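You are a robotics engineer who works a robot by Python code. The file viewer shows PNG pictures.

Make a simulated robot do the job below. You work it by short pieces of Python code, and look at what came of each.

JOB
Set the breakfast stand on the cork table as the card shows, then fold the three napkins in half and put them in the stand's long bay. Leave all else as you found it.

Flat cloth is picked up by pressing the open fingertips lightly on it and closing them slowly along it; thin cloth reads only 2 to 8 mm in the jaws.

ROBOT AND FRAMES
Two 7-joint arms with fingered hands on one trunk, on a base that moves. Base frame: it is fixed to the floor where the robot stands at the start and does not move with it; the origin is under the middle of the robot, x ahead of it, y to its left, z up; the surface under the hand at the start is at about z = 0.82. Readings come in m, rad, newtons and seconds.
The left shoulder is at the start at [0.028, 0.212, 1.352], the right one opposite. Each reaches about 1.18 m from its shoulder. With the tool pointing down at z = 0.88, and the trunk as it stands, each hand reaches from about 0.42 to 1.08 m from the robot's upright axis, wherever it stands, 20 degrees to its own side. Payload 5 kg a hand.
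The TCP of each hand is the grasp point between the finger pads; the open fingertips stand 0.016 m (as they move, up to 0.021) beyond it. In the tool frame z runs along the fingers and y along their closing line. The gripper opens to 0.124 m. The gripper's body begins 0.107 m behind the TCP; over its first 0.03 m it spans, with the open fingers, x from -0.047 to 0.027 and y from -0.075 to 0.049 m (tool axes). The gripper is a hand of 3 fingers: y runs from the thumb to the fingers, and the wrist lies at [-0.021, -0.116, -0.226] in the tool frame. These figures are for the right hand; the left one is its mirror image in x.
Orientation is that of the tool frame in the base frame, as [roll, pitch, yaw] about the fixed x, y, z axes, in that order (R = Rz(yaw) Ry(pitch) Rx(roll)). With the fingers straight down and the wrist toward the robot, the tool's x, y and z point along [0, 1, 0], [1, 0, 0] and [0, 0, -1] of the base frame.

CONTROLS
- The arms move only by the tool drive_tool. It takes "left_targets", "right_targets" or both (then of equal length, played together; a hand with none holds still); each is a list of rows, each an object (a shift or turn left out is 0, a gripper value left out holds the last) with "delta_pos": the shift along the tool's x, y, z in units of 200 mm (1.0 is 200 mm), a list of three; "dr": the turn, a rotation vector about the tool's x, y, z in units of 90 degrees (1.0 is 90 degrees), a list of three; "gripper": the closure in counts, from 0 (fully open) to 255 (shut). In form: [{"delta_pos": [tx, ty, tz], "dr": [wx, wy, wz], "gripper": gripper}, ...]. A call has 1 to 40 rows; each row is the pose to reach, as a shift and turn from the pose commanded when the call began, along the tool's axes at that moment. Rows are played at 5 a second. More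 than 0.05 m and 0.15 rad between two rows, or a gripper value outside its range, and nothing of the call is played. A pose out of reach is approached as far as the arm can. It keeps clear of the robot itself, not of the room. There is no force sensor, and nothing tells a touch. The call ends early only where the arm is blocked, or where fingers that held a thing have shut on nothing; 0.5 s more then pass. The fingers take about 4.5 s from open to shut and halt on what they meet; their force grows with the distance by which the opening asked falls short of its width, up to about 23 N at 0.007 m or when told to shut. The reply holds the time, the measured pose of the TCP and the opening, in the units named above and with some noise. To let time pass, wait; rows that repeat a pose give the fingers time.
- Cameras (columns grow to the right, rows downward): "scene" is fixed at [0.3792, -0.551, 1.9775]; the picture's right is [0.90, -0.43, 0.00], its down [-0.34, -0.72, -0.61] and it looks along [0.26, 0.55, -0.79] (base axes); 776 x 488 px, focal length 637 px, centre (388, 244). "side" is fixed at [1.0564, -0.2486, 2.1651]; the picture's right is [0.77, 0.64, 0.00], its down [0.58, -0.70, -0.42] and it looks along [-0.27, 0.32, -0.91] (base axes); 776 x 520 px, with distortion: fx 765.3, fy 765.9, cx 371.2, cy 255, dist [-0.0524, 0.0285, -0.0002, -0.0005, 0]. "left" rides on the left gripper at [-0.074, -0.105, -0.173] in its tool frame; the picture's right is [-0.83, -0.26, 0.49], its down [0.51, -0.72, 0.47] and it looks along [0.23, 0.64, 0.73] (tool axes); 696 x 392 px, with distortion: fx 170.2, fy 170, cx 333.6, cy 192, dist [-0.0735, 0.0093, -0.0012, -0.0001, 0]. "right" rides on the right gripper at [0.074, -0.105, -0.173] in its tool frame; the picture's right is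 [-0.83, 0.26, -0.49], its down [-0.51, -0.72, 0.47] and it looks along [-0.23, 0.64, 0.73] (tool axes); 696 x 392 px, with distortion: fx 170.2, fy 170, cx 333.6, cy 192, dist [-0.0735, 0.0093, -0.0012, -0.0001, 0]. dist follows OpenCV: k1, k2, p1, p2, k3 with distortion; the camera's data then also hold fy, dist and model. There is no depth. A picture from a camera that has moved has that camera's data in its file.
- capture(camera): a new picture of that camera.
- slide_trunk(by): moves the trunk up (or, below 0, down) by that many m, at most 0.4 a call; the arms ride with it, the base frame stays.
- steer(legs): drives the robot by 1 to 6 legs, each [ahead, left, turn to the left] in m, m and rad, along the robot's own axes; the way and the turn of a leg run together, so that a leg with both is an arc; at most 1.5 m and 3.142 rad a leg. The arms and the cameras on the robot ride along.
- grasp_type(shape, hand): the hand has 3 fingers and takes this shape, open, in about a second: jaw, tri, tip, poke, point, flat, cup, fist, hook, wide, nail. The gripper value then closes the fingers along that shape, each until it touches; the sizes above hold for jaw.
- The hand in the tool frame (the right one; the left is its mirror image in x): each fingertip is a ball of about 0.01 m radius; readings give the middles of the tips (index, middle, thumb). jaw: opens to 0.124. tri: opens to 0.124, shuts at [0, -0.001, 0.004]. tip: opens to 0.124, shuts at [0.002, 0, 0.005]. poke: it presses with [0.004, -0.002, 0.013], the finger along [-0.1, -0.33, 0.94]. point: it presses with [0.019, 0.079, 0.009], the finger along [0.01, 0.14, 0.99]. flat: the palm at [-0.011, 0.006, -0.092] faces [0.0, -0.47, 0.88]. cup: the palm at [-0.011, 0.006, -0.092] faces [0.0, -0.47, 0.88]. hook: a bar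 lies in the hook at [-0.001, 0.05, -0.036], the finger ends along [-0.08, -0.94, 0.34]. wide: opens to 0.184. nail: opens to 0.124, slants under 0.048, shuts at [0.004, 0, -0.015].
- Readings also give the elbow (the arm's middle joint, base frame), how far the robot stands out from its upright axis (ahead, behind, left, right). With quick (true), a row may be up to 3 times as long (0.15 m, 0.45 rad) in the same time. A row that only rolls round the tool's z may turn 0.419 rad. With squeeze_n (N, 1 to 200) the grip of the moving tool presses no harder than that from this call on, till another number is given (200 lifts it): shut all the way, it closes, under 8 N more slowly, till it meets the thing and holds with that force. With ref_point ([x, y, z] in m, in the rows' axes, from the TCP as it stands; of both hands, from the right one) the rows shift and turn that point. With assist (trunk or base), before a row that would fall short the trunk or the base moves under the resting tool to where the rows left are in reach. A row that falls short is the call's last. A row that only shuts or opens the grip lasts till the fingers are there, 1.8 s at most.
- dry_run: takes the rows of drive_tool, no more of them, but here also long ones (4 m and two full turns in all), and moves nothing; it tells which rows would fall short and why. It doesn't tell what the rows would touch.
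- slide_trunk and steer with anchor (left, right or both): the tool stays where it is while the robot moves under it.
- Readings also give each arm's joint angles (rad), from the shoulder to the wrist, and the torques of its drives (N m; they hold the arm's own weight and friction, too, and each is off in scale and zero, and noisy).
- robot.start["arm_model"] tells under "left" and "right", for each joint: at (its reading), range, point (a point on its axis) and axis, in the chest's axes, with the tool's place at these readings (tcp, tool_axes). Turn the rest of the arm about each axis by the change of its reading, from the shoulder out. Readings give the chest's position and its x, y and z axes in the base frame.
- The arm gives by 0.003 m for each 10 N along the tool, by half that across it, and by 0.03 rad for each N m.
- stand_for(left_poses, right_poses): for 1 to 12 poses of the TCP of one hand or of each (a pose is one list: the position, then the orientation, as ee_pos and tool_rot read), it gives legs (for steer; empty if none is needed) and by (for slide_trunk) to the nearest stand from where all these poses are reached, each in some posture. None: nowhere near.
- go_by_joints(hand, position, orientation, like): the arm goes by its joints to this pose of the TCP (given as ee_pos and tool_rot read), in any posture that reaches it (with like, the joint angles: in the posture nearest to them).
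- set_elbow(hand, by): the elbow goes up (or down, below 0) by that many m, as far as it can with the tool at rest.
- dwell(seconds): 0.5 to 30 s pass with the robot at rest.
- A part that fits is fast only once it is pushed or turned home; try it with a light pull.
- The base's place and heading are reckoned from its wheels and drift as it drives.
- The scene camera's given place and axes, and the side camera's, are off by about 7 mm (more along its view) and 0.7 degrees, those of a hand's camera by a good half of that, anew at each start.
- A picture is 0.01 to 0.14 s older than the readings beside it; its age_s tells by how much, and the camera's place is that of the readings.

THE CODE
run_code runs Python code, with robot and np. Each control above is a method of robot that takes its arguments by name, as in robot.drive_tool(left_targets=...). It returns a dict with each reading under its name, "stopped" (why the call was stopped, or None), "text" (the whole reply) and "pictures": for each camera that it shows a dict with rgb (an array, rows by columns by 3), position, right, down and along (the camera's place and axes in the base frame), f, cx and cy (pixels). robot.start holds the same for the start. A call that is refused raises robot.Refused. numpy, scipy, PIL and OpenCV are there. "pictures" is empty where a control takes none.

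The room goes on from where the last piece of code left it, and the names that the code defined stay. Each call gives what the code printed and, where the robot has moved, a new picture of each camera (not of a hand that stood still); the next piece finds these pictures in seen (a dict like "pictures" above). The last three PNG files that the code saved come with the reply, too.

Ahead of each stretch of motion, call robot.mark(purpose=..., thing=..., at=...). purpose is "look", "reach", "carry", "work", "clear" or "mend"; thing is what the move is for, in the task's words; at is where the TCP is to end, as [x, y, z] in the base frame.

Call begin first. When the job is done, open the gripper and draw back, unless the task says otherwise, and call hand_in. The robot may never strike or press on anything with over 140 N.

Request:
begin()

```text
The code runs in /workdir/runs/start0.
clock: 0.0
left_ee_pos: [0.5042, 0.4065, 1.1119]
left_tool_rot: [-3.138, -0.005, 1.566]
left_gripper_width: 0.1236
left_shape: jaw
left_fingertips: [[-0.0084, 0.0713, 0.0035], [0.0158, 0.0708, 0.0043], [-0.0001, -0.0726, 0.0022]]
left_joint angles: [0.414, 0.651, 0.339, 2.353, 0.773, -1.908, 0.25]
left_joint torques: [21.58, 23.56, 7.56, 7.16, -0.47, 0.98, 0.57]
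left_elbow: [0.128, 0.5112, 0.9908]
right_ee_pos: [0.6272, -0.1651, 1.0857]
right_tool_rot: [3.136, 0.0, 1.565]
right_gripper_width: 0.1238
right_shape: jaw
right_fingertips: [[0.0089, 0.0707, 0.0048], [-0.0152, 0.0719, 0.0051], [-0.0003, -0.0715, 0.0018]]
right_joint angles: [0.977, 0.726, -0.663, 2.196, 0.623, -1.738, 0.887]
right_joint torques: [43.66, 10.21, 19.91, 6.52, -1.16, 1.11, 0.26]
right_elbow: [0.301, -0.5129, 1.0957]
trunk travel left (down, up): [-0.535, 0.029]
robot x, y, heading: [-0.0008, 0.0014, 0.001]
stands out: [0.72, 0.26, 0.6, 0.6]
chest position: [0.0086, 0.0001, 1.3563]
chest axes: [[0.9727, 0.0, -0.2319], [0.0, 1.0, 0.0], [0.2319, 0.0, 0.9727]]
at 0 s; pictures: scene, right, left, side
```

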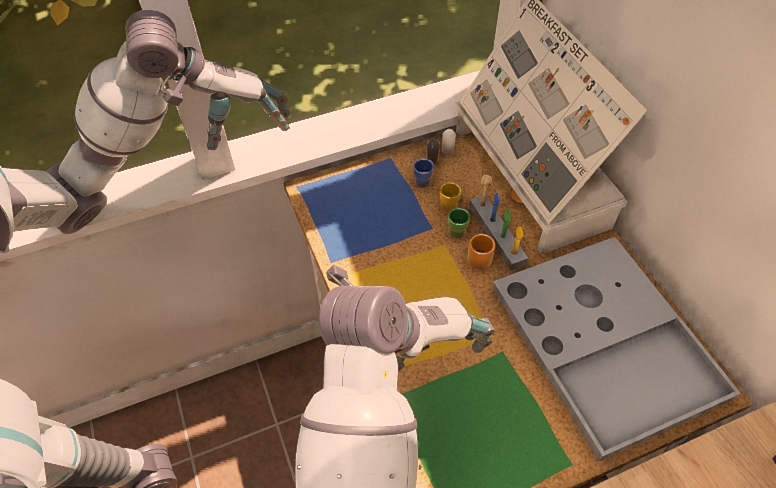

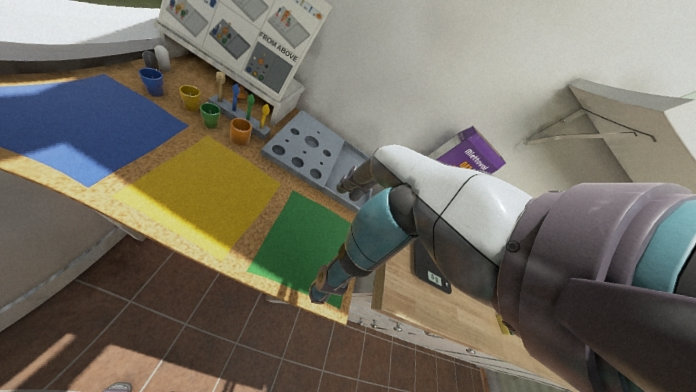

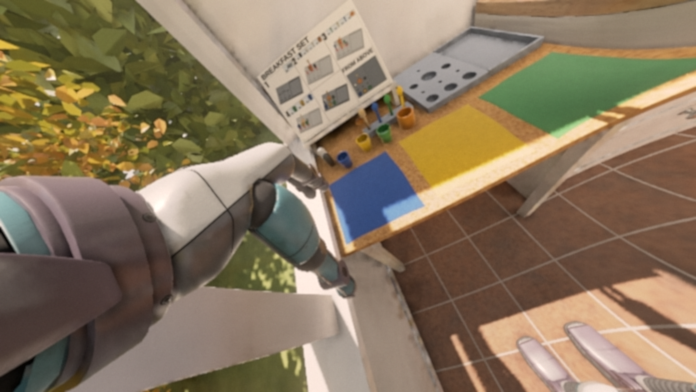

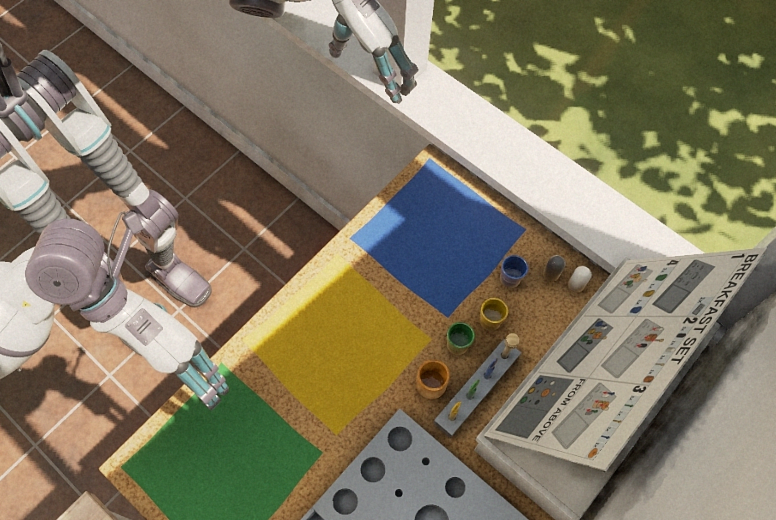

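```python
from PIL import Image
import cv2, json
print(robot.start.keys())
P=robot.start['pictures']
for k,v in P.items():
    print(k,{a:(b if a!='rgb' else b.shape) for a,b in v.items()})
def crop(img,box,s,name):
    im=Image.fromarray(img).crop(box); im=im.resize((int(im.width*s),int(im.height*s)),Image.LANCZOS); im.save(name)
crop(P['scene']['rgb'],(440,0,660,230),5,'a.png')
crop(P['side']['rgb'],(470,230,776,490),4,'b.png')
crop(P['scene']['rgb'],(390,110,680,380),4,'c.png')
print(robot.start['arm_model'])
```

```text
dict_keys(['stopped', 'text', 'clock', 'left_ee_pos', 'left_tool_rot', 'left_gripper_width', 'left_shape', 'left_fingertips', 'left_joint angles', 'left_joint torques', 'left_elbow', 'right_ee_pos', 'right_tool_rot', 'right_gripper_width', 'right_shape', 'right_fingertips', 'right_joint angles', 'right_joint torques', 'right_elbow', 'trunk travel left (down, up)', 'robot x, y, heading', 'stands out', 'chest position', 'chest axes', 'pictures', 'arm_model'])
scene {'position': array([ 0.3792, -0.551 ,  1.9775]), 'right': array([ 0.9048, -0.4258,  0.    ]), 'down': array([-0.3373, -0.7169, -0.6101]), 'along': array([ 0.2598,  0.5521, -0.7923]), 'f': 637.4, 'cx': 388.0, 'cy': 244.0, 'age_s': 0.104, 'rgb': (488, 776, 3)}
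right {'position': array([ 0.5225, -0.0901,  1.2594]), 'right': array([ 0.2539, -0.831 ,  0.495 ]), 'down': array([-0.7209, -0.5038, -0.4759]), 'along': array([ 0.6449, -0.236 , -0.7269]), 'f': 170.2, 'cx': 333.6, 'cy': 192.0, 'fy': 170.0, 'dist': array([-0.0735,  0.0093, -0.0012, -0.0001,  0.    ]), 'model': 'radial', 'age_s': 0.029, 'rgb': (392, 696, 3)}
left {'position': array([0.4004, 0.3328, 1.2853]), 'right': array([-0.2674, -0.8263, -0.4957]), 'down': array([-0.7201,  0.5132, -0.467 ]), 'along': array([ 0.6403,  0.232 , -0.7323]), 'f': 170.2, 'cx': 333.6, 'cy': 192.0, 'fy': 170.0, 'dist': array([-0.0735,  0.0093, -0.0012, -0.0001,  0.    ]), 'model': 'radial', 'age_s': 0.044, 'rgb': (392, 696, 3)}
side {'position': array([ 1.0564, -0.2486,  2.1651]), 'right': array([0.768 , 0.6404, 0.    ]), 'down': array([ 0.5807, -0.6964, -0.4218]), 'along': array([-0.2701,  0.3239, -0.9067]), 'f': 765.3, 'cx': 371.2, 'cy': 255.0, 'fy': 765.9, 'dist': array([-0.0524,  0.0285, -0.0002, -0.0005,  0.    ]), 'model': 'radial', 'age_s': 0.088, 'rgb': (520, 776, 3)}
{'left': {'at': [0.41294, 0.65171, 0.33824, 2.3534, 0.77283, -1.90834, 0.24958], 'range': [[-1.15192, 2.96706], [-0.40143, 2.56563], [-2.56563, 2.56563], [0.03491, 2.51327], [-2.86234, 2.86234], [-2.00713, 2.00713], [-3.00197, 3.00197]], 'point': [[0.02, 0.1279, 0.0], [0.02, 0.2117, 0.0], [0.0658, 0.2988, -0.1045], [0.2008, 0.5114, -0.3282], [0.2754, 0.4995, -0.2035], [0.3746, 0.4272, 0.0706], [0.4169, 0.4273, 0.0354]], 'axis': [[0.0, -1.0, 0.0], [0.9159, 0.0, 0.4014], [-0.3191, -0.6066, 0.7282], [0.5336, -0.75, -0.3909], [-0.3304, 0.2407, -0.9127], [-0.1616, -0.9671, -0.1965], [-0.7681, -0.0018, 0.6404]], 'slides': [False, False, False, False, False, False, False], 'tcp': [0.5387, 0.4067, -0.1227], 'tool_axes': [[0.0035,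 1.0, 0.007], [0.9736, -0.005, 0.228], [0.228, 0.006, -0.9736]]}, 'right': {'at': [0.97704, 0.72553, -0.66357, 2.1951, 0.62273, -1.73748, 0.8861], 'range': [[-1.15192, 2.96706], [-0.40143, 2.56563], [-2.56563, 2.56563], [0.03491, 2.51327], [-2.86234, 2.86234], [-2.00713, 2.00713], [-3.00197, 3.00197]], 'point': [[0.02, -0.128, 0.0], [0.02, -0.2117, 0.0], [0.109, -0.307, -0.0601], [0.3446, -0.5126, -0.185], [0.4172, -0.4146, -0.1051], [0.4983, -0.1859, 0.0717], [0.5409, -0.186, 0.0369]], 'axis': [[0.0, -1.0, 0.0], [-0.5595, 0.0, -0.8288], [0.6201, -0.6635, -0.4186], [-0.0886, -0.5894, 0.803], [0.27, 0.7618, 0.5889], [0.4872, -0.6356, 0.5989], [0.7742, -0.003, -0.633]], 'slides': [False, False, False, False, False, False, False], 'tcp': [0.6644, -0.1651, -0.1198], 'tool_axes': [[0.0048, 1.0, 0.0013], [0.9714, -0.005, 0.2374], [0.2374, 0.0001, -0.9714]]}}
at 0 s; pictures: a.png, b.png, c.png
```

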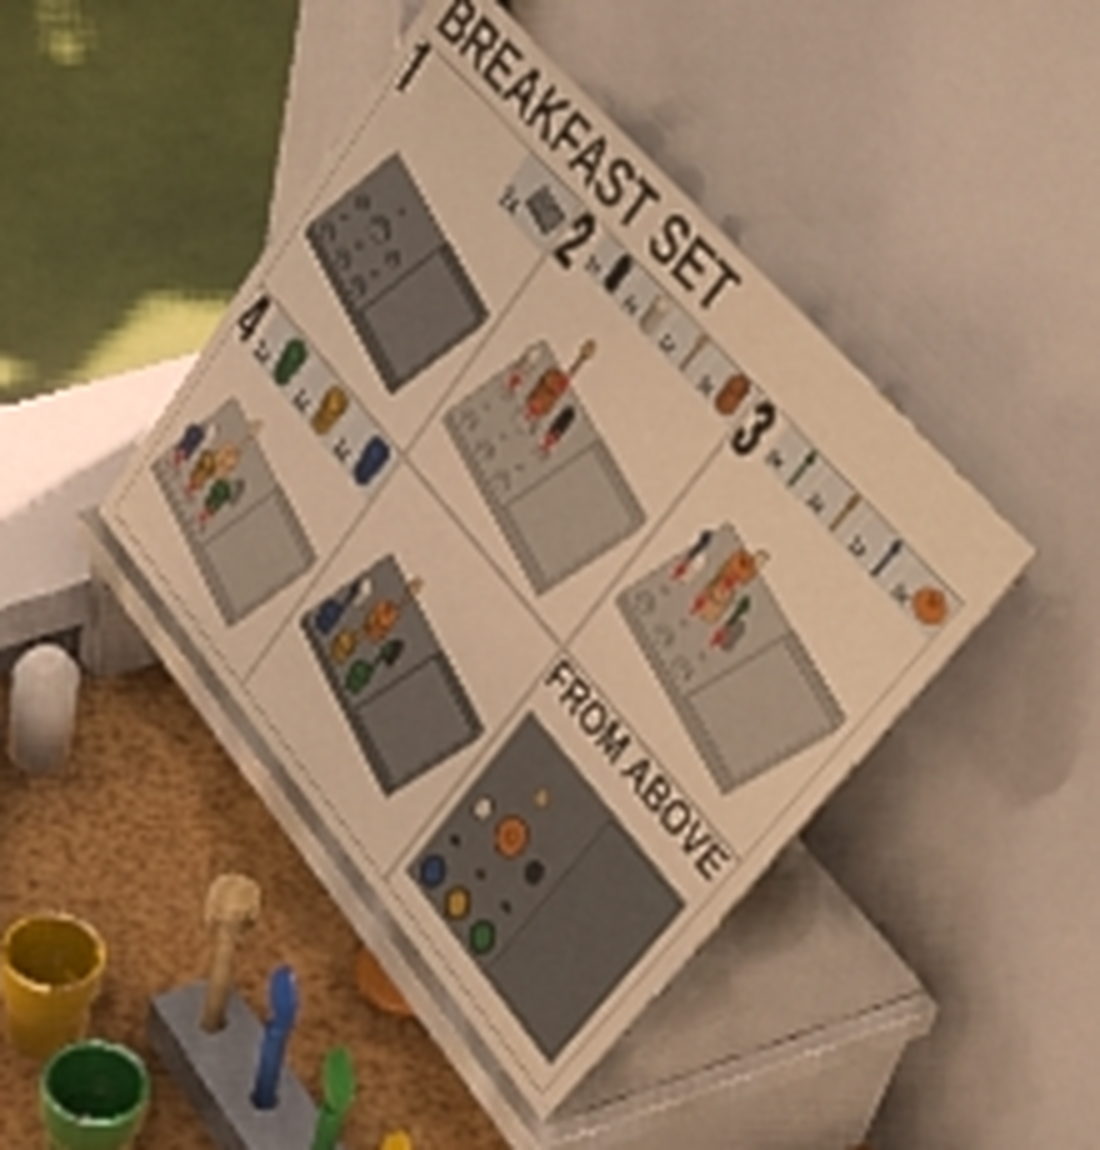

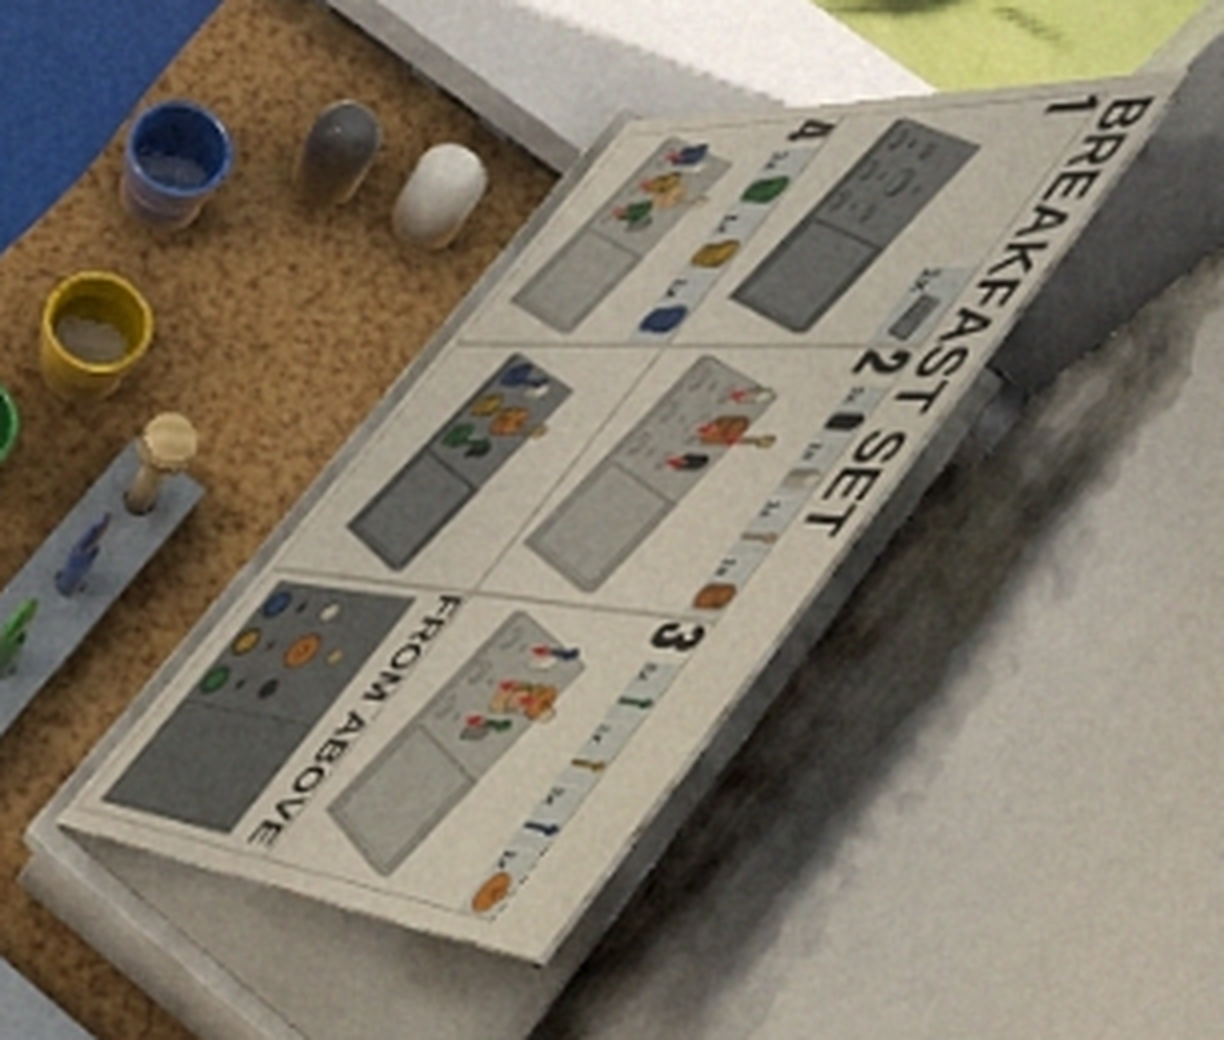

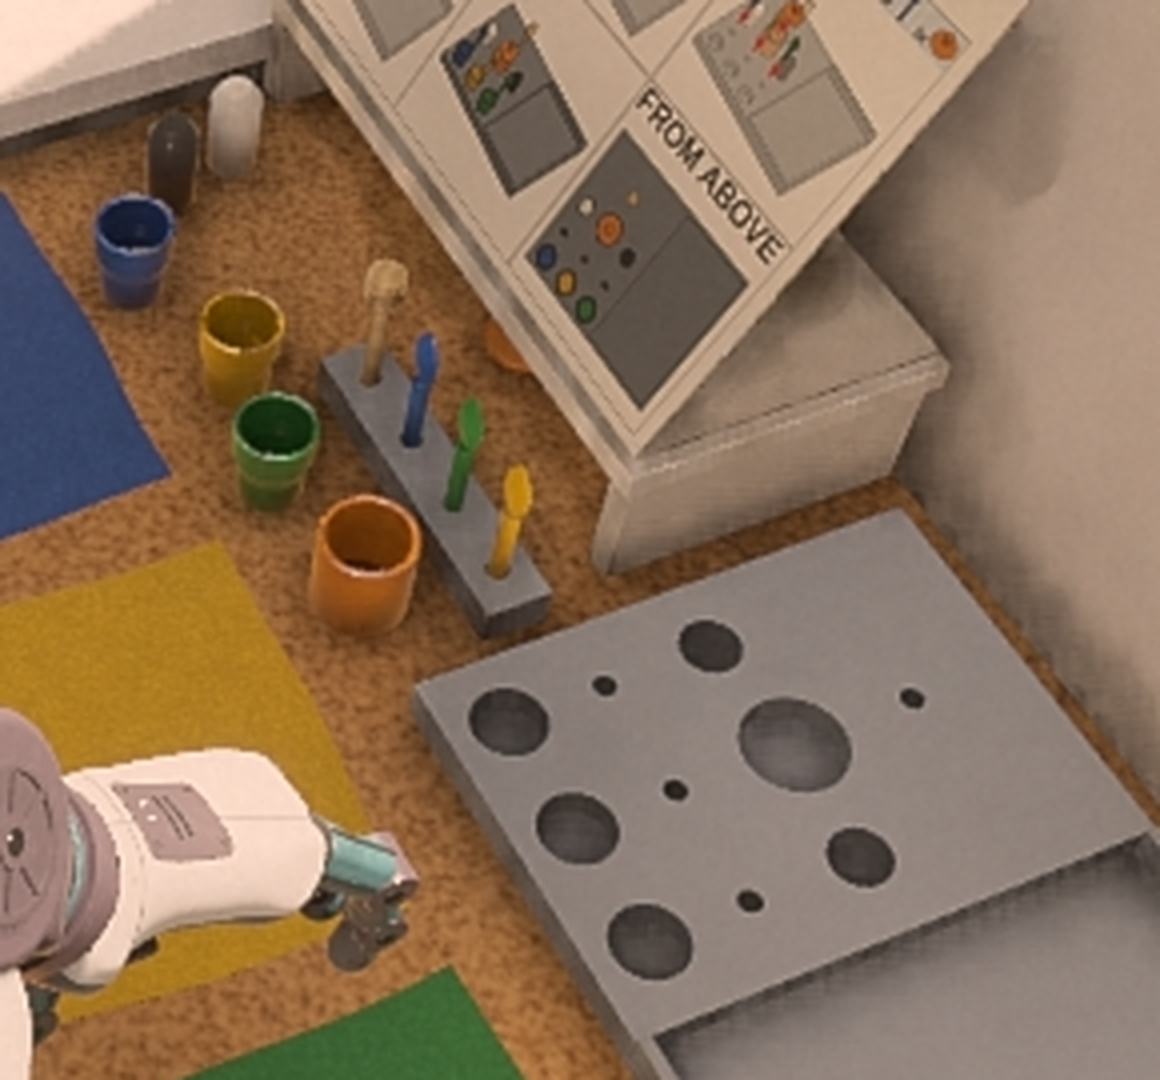

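```python
def cap(c):
    r=robot.capture(camera=c); return r['pictures'][c]
def avg(c,n=8):
    ps=[cap(c) for i in range(n)]
    p=dict(ps[-1]); p['rgb']=np.mean([q['rgb'].astype(float) for q in ps],0).round().astype(np.uint8); return p
S0=avg('scene'); D0=avg('side'); R0=avg('right'); L0=avg('left')
src=np.float32([[440+437/5,-8/5],[440+1037/5,550/5],[440+542/5,1112/5],[440+100/5,515/5]])
src[0]=[440+465/5,-40/5]
dst=np.float32([[0,0],[1500,0],[1500,1100],[0,1100]])
H=cv2.getPerspectiveTransform(src,dst)
Image.fromarray(cv2.warpPerspective(S0['rgb'],H,(1500,1100),flags=cv2.INTER_LANCZOS4)).save('a.png')
crop(R0['rgb'],(120,0,380,220),5,'b.png')
crop(L0['rgb'],(250,0,560,200),4.5,'c.png')
```

```text
at 0 s; pictures: a.png, b.png, c.png
```

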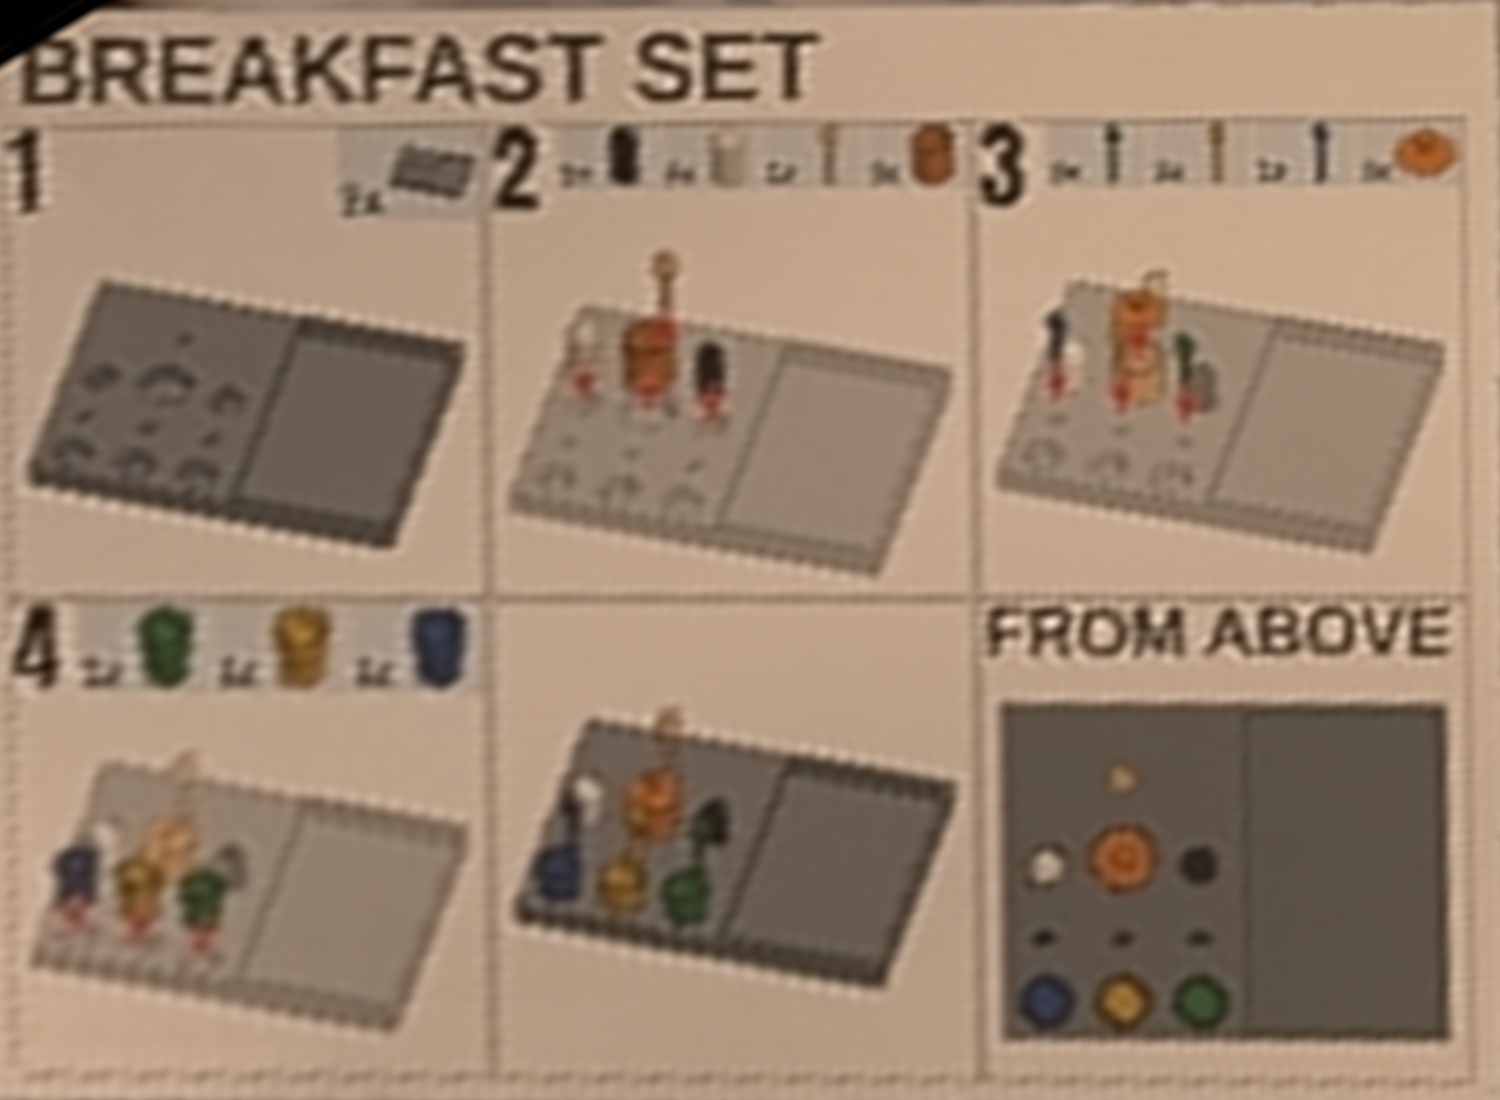

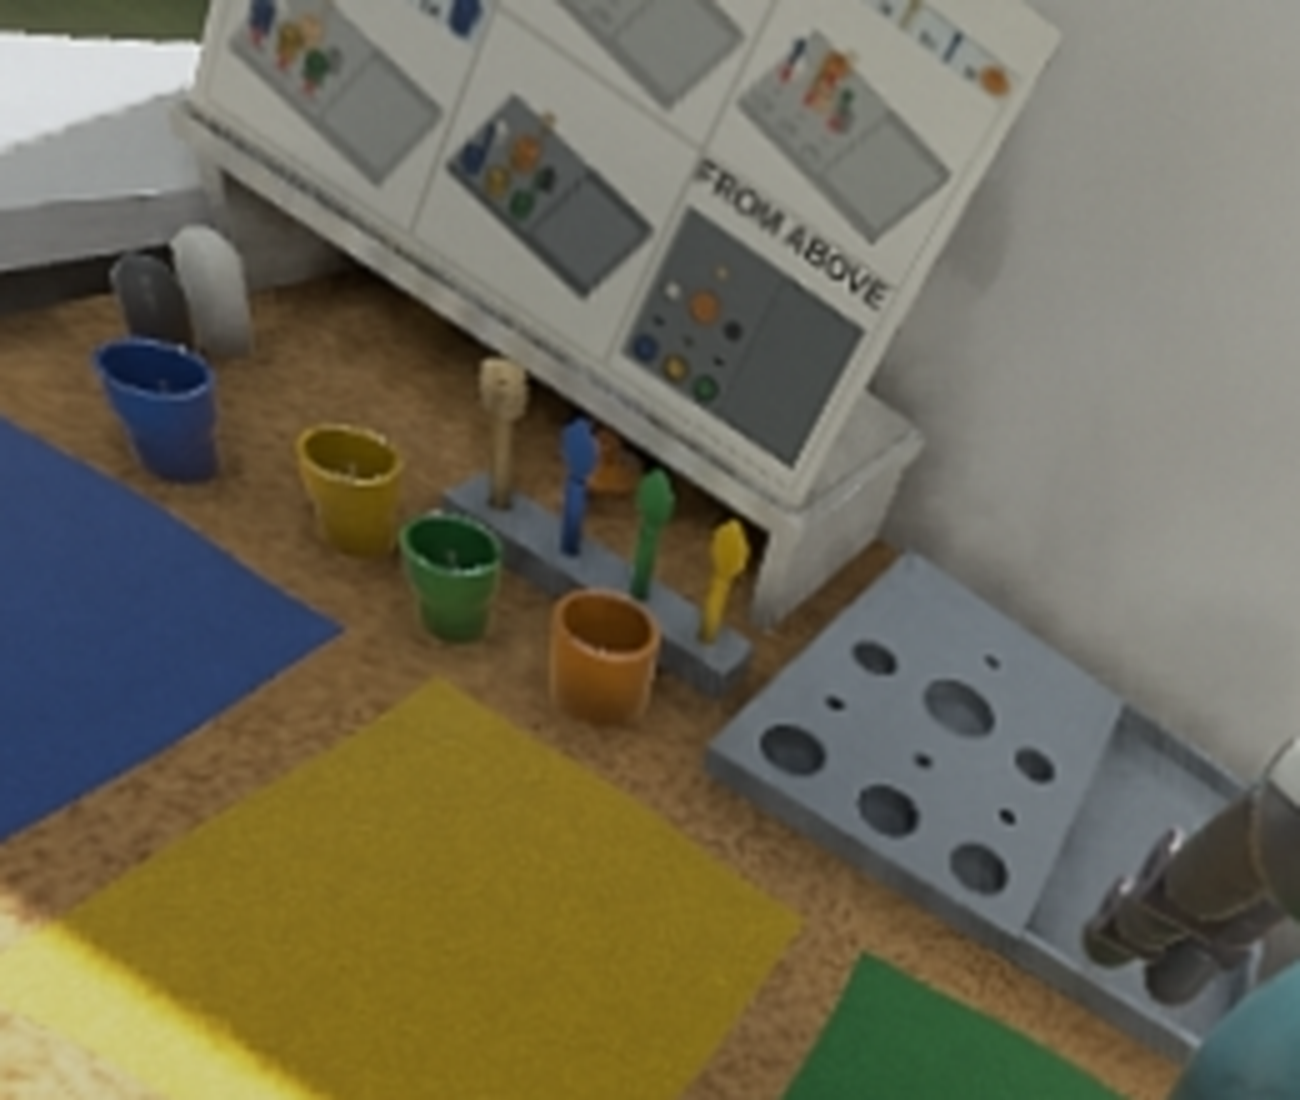

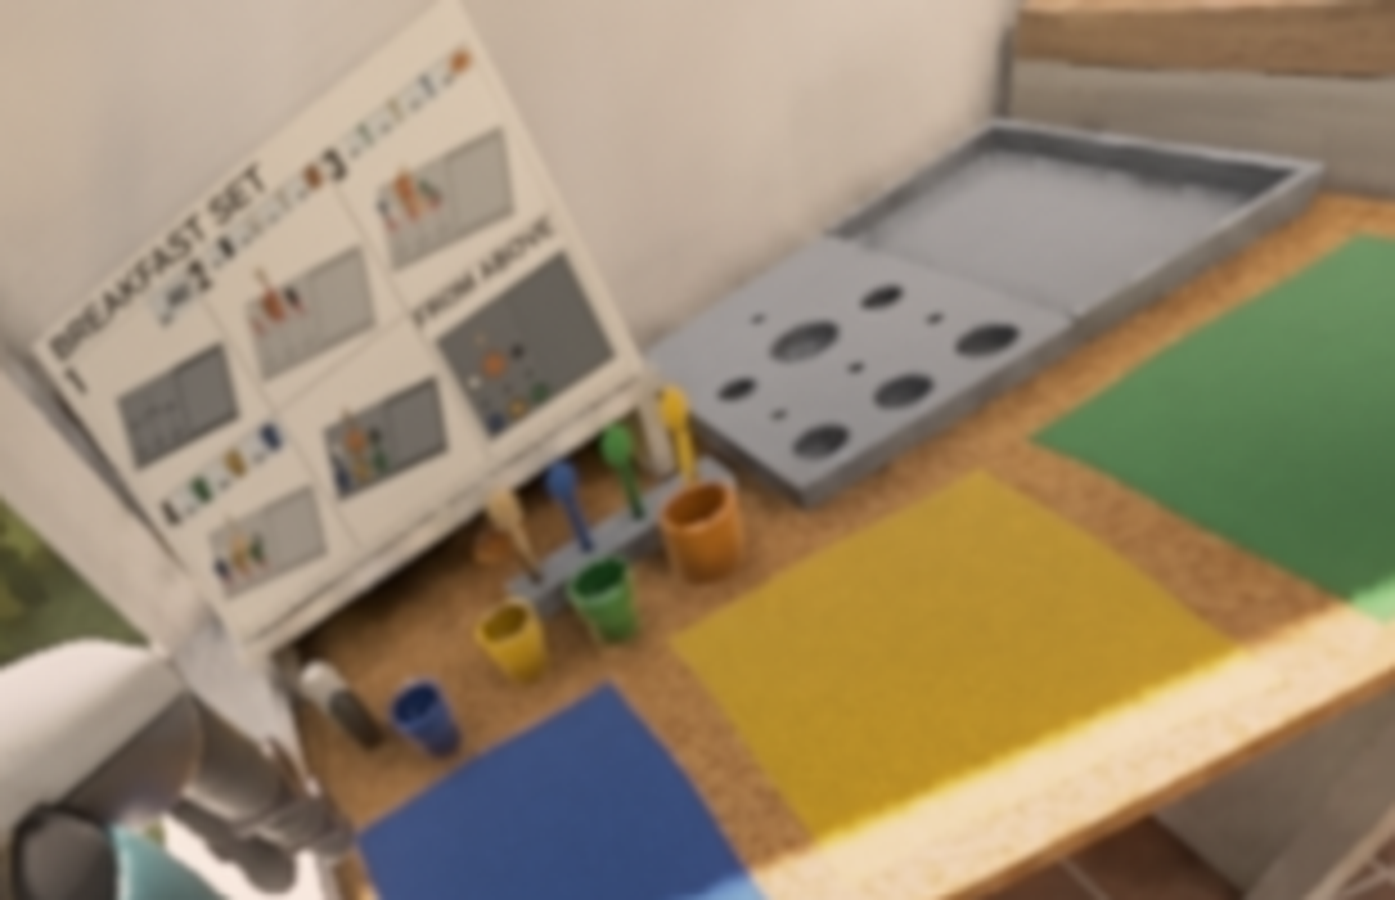

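```python
from scipy.spatial.transform import Rotation as Rot
from scipy.optimize import least_squares
from PIL import ImageDraw
np.set_printoptions(precision=4,suppress=True,linewidth=150)
def camR(c):
    R=np.array([c['right'],c['down'],c['along']]); u,s,vt=np.linalg.svd(R); return u@vt
def proj(c,X):
    X=np.atleast_2d(np.array(X,float)); q=(X-c['position'])@camR(c).T
    x=q[:,0]/q[:,2]; y=q[:,1]/q[:,2]
    if 'dist' in c:
        k1,k2,p1,p2,k3=c['dist']; r2=x*x+y*y; d=1+k1*r2+k2*r2*r2+k3*r2**3
        x,y=x*d+2*p1*x*y+p2*(r2+2*x*x), y*d+p1*(r2+2*y*y)+2*p2*x*y
    return np.stack([c['f']*x+c['cx'],c.get('fy',c['f'])*y+c['cy']],1)
def ray(c,uv):
    xd=(uv[0]-c['cx'])/c['f']; yd=(uv[1]-c['cy'])/c.get('fy',c['f']); x,y=xd,yd
    if 'dist' in c:
        k1,k2,p1,p2,k3=c['dist']
        for i in range(60):
            r2=x*x+y*y; d=1+k1*r2+k2*r2*r2+k3*r2**3
            x,y=(xd-2*p1*x*y-p2*(r2+2*x*x))/d,(yd-p1*(r2+2*y*y)-2*p2*x*y)/d
    v=camR(c).T@np.array([x,y,1]); return v/np.linalg.norm(v)
def onz(c,uv,z):
    v=ray(c,uv); return c['position']+v*(z-c['position'][2])/v[2]
def tri(obs):
    A=np.zeros((3,3));b=np.zeros(3)
    for c,uv in obs:
        v=ray(c,uv); M=np.eye(3)-np.outer(v,v); A+=M;b+=M@c['position']
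    X=np.linalg.solve(A,b)
    r=least_squares(lambda X:np.concatenate([proj(c,X)[0]-uv for c,uv in obs]),X)
    return r.x,r.fun
def zoom(c,box,s,name,step=10,pts=None,gain=1.0,lines=None):
    img=c['rgb'] if isinstance(c,dict) else c
    if gain!=1: img=(255*(img/255.)**(1/gain)).astype(np.uint8)
    im=Image.fromarray(img).crop(box); im=im.resize((int(im.width*s),int(im.height*s)),Image.BICUBIC)
    d=ImageDraw.Draw(im)
    # coordinates: pixel i spans i..i+1 minus .5 (OpenCV centre convention)
    T=lambda u,v:((u+.5-box[0])*s,(v+.5-box[1])*s)
    if step:
        for u in range((box[0]//step+1)*step,box[2],step):
            d.line([T(u,box[1])[0],0,T(u,box[1])[0],8],fill=(255,255,0)); d.text((T(u,0)[0]-8,9),str(u),fill=(255,255,0))
            for v in range((box[1]//step+1)*step,box[3],step):
                x,y=T(u,v); d.ellipse([x-1,y-1,x+1,y+1],fill=(0,255,255))
        for v in range((box[1]//step+1)*step,box[3],step):
            d.line([0,T(0,v)[1],8,T(0,v)[1]],fill=(255,255,0)); d.text((10,T(0,v)[1]-5),str(v),fill=(255,255,0))
    if pts is not None:
        for u,v in pts:
            x,y=T(u,v); d.line([x-4,y,x+4,y],fill=(255,0,0)); d.line([x,y-4,x,y+4],fill=(255,0,0))
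    if lines is not None:
        for L in lines:
            d.line([T(u,v) for u,v in L],fill=(255,0,255))
    im.save(name)
zoom(S0,(400,115,560,285),7,'a.png')
zoom(D0,(400,240,610,450),6,'b.png')
zoom(D0,(290,390,540,520),5,'c.png')
```

```text
at 0 s; pictures: a.png, b.png, c.png
```

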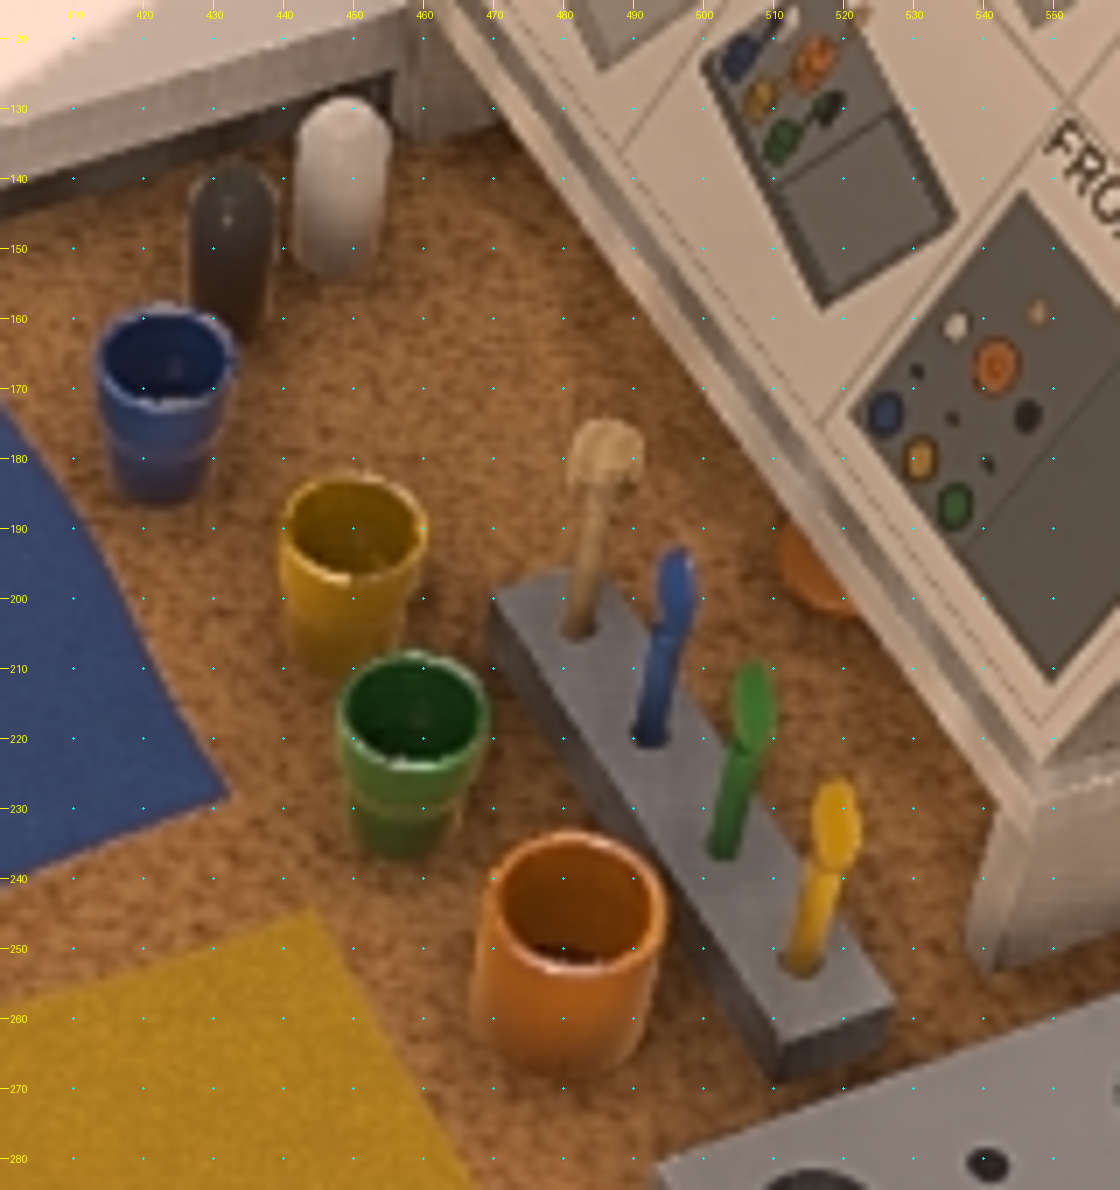

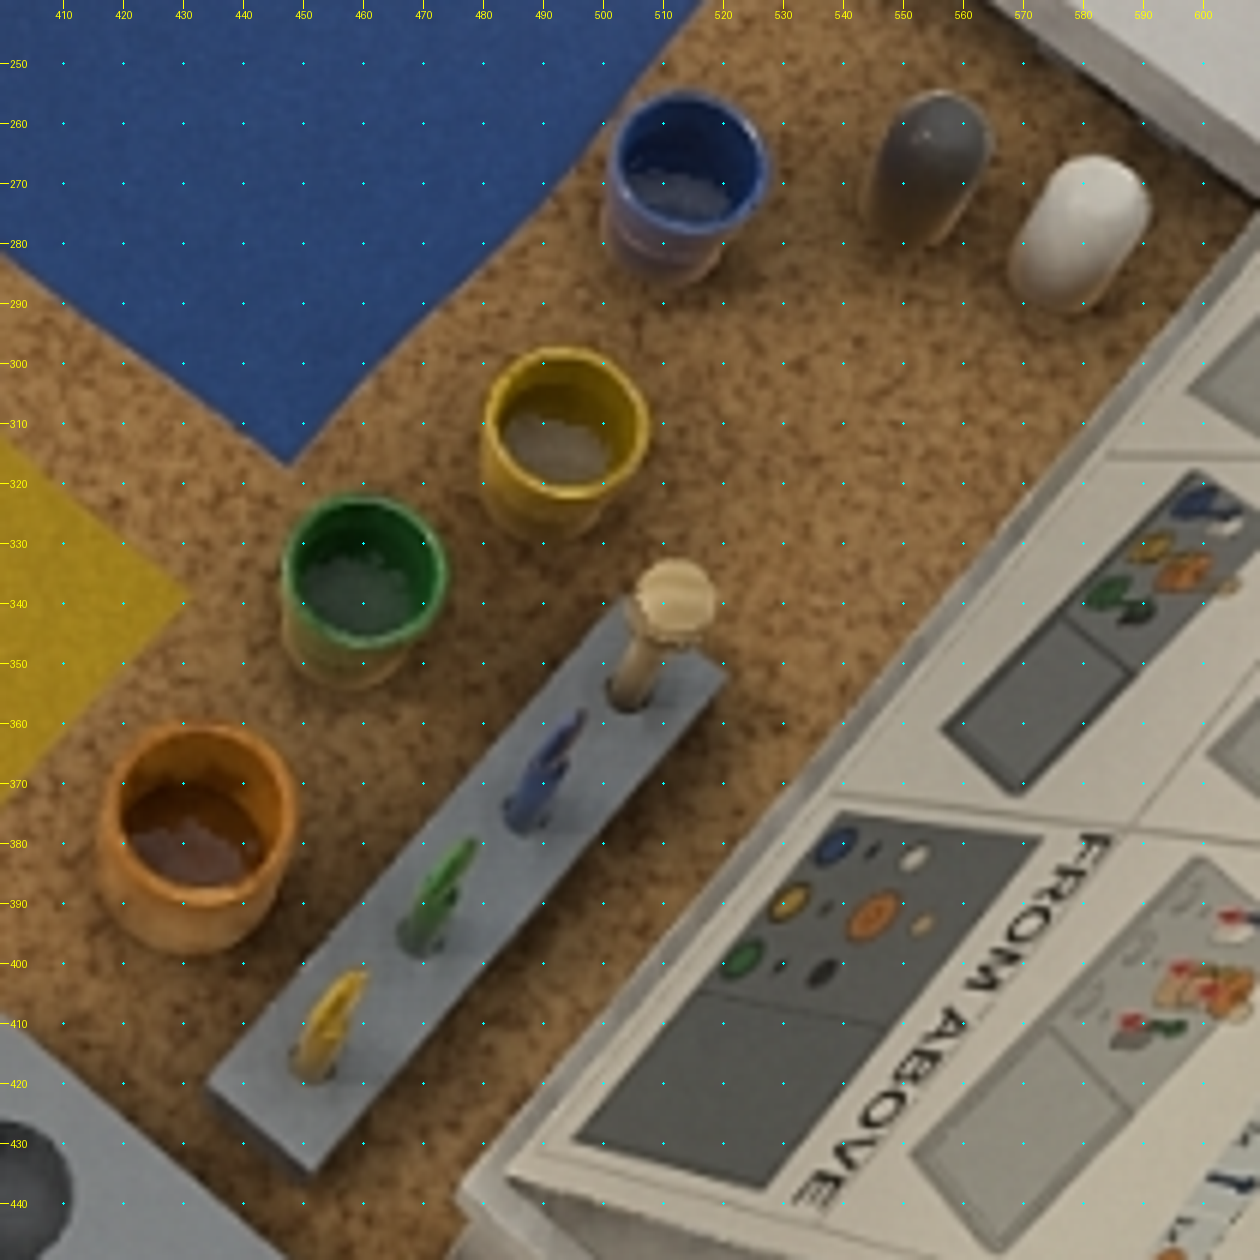

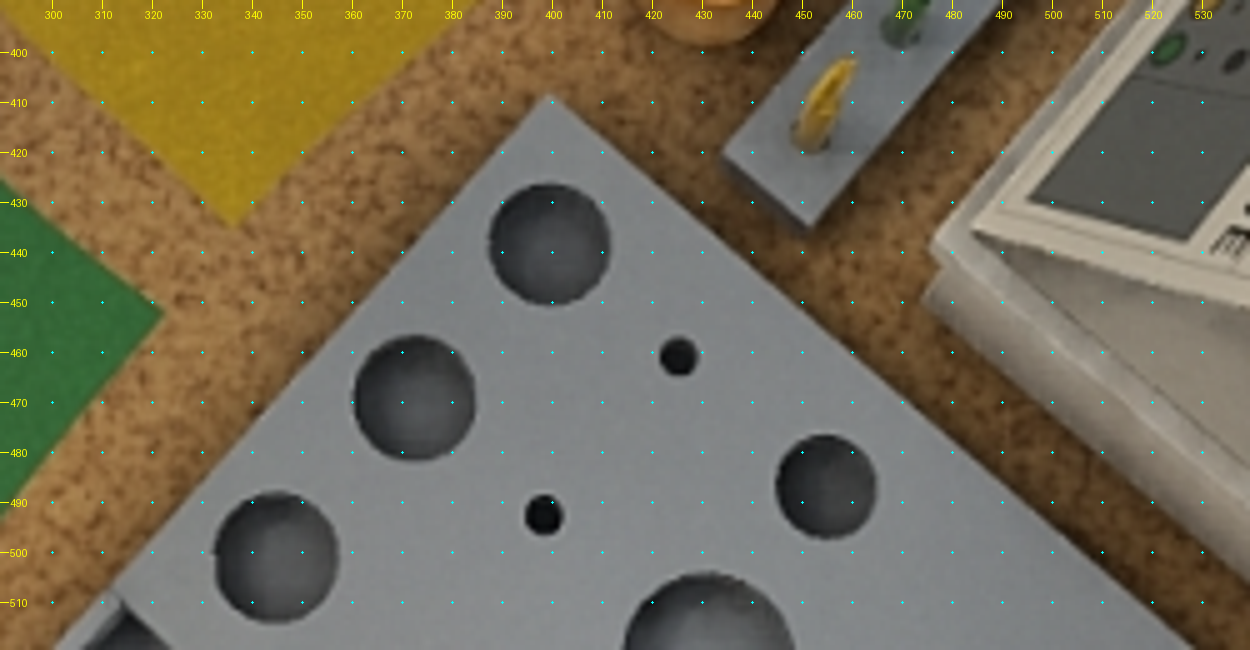

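```python
zoom(S0,(485,225,755,465),5,'a.png')
zoom(R0,(130,35,290,165),8,'b.png',gain=1.3)
zoom(R0,(240,100,380,290),7,'c.png',gain=1.2)
```

```text
at 0 s; pictures: a.png, b.png, c.png
```

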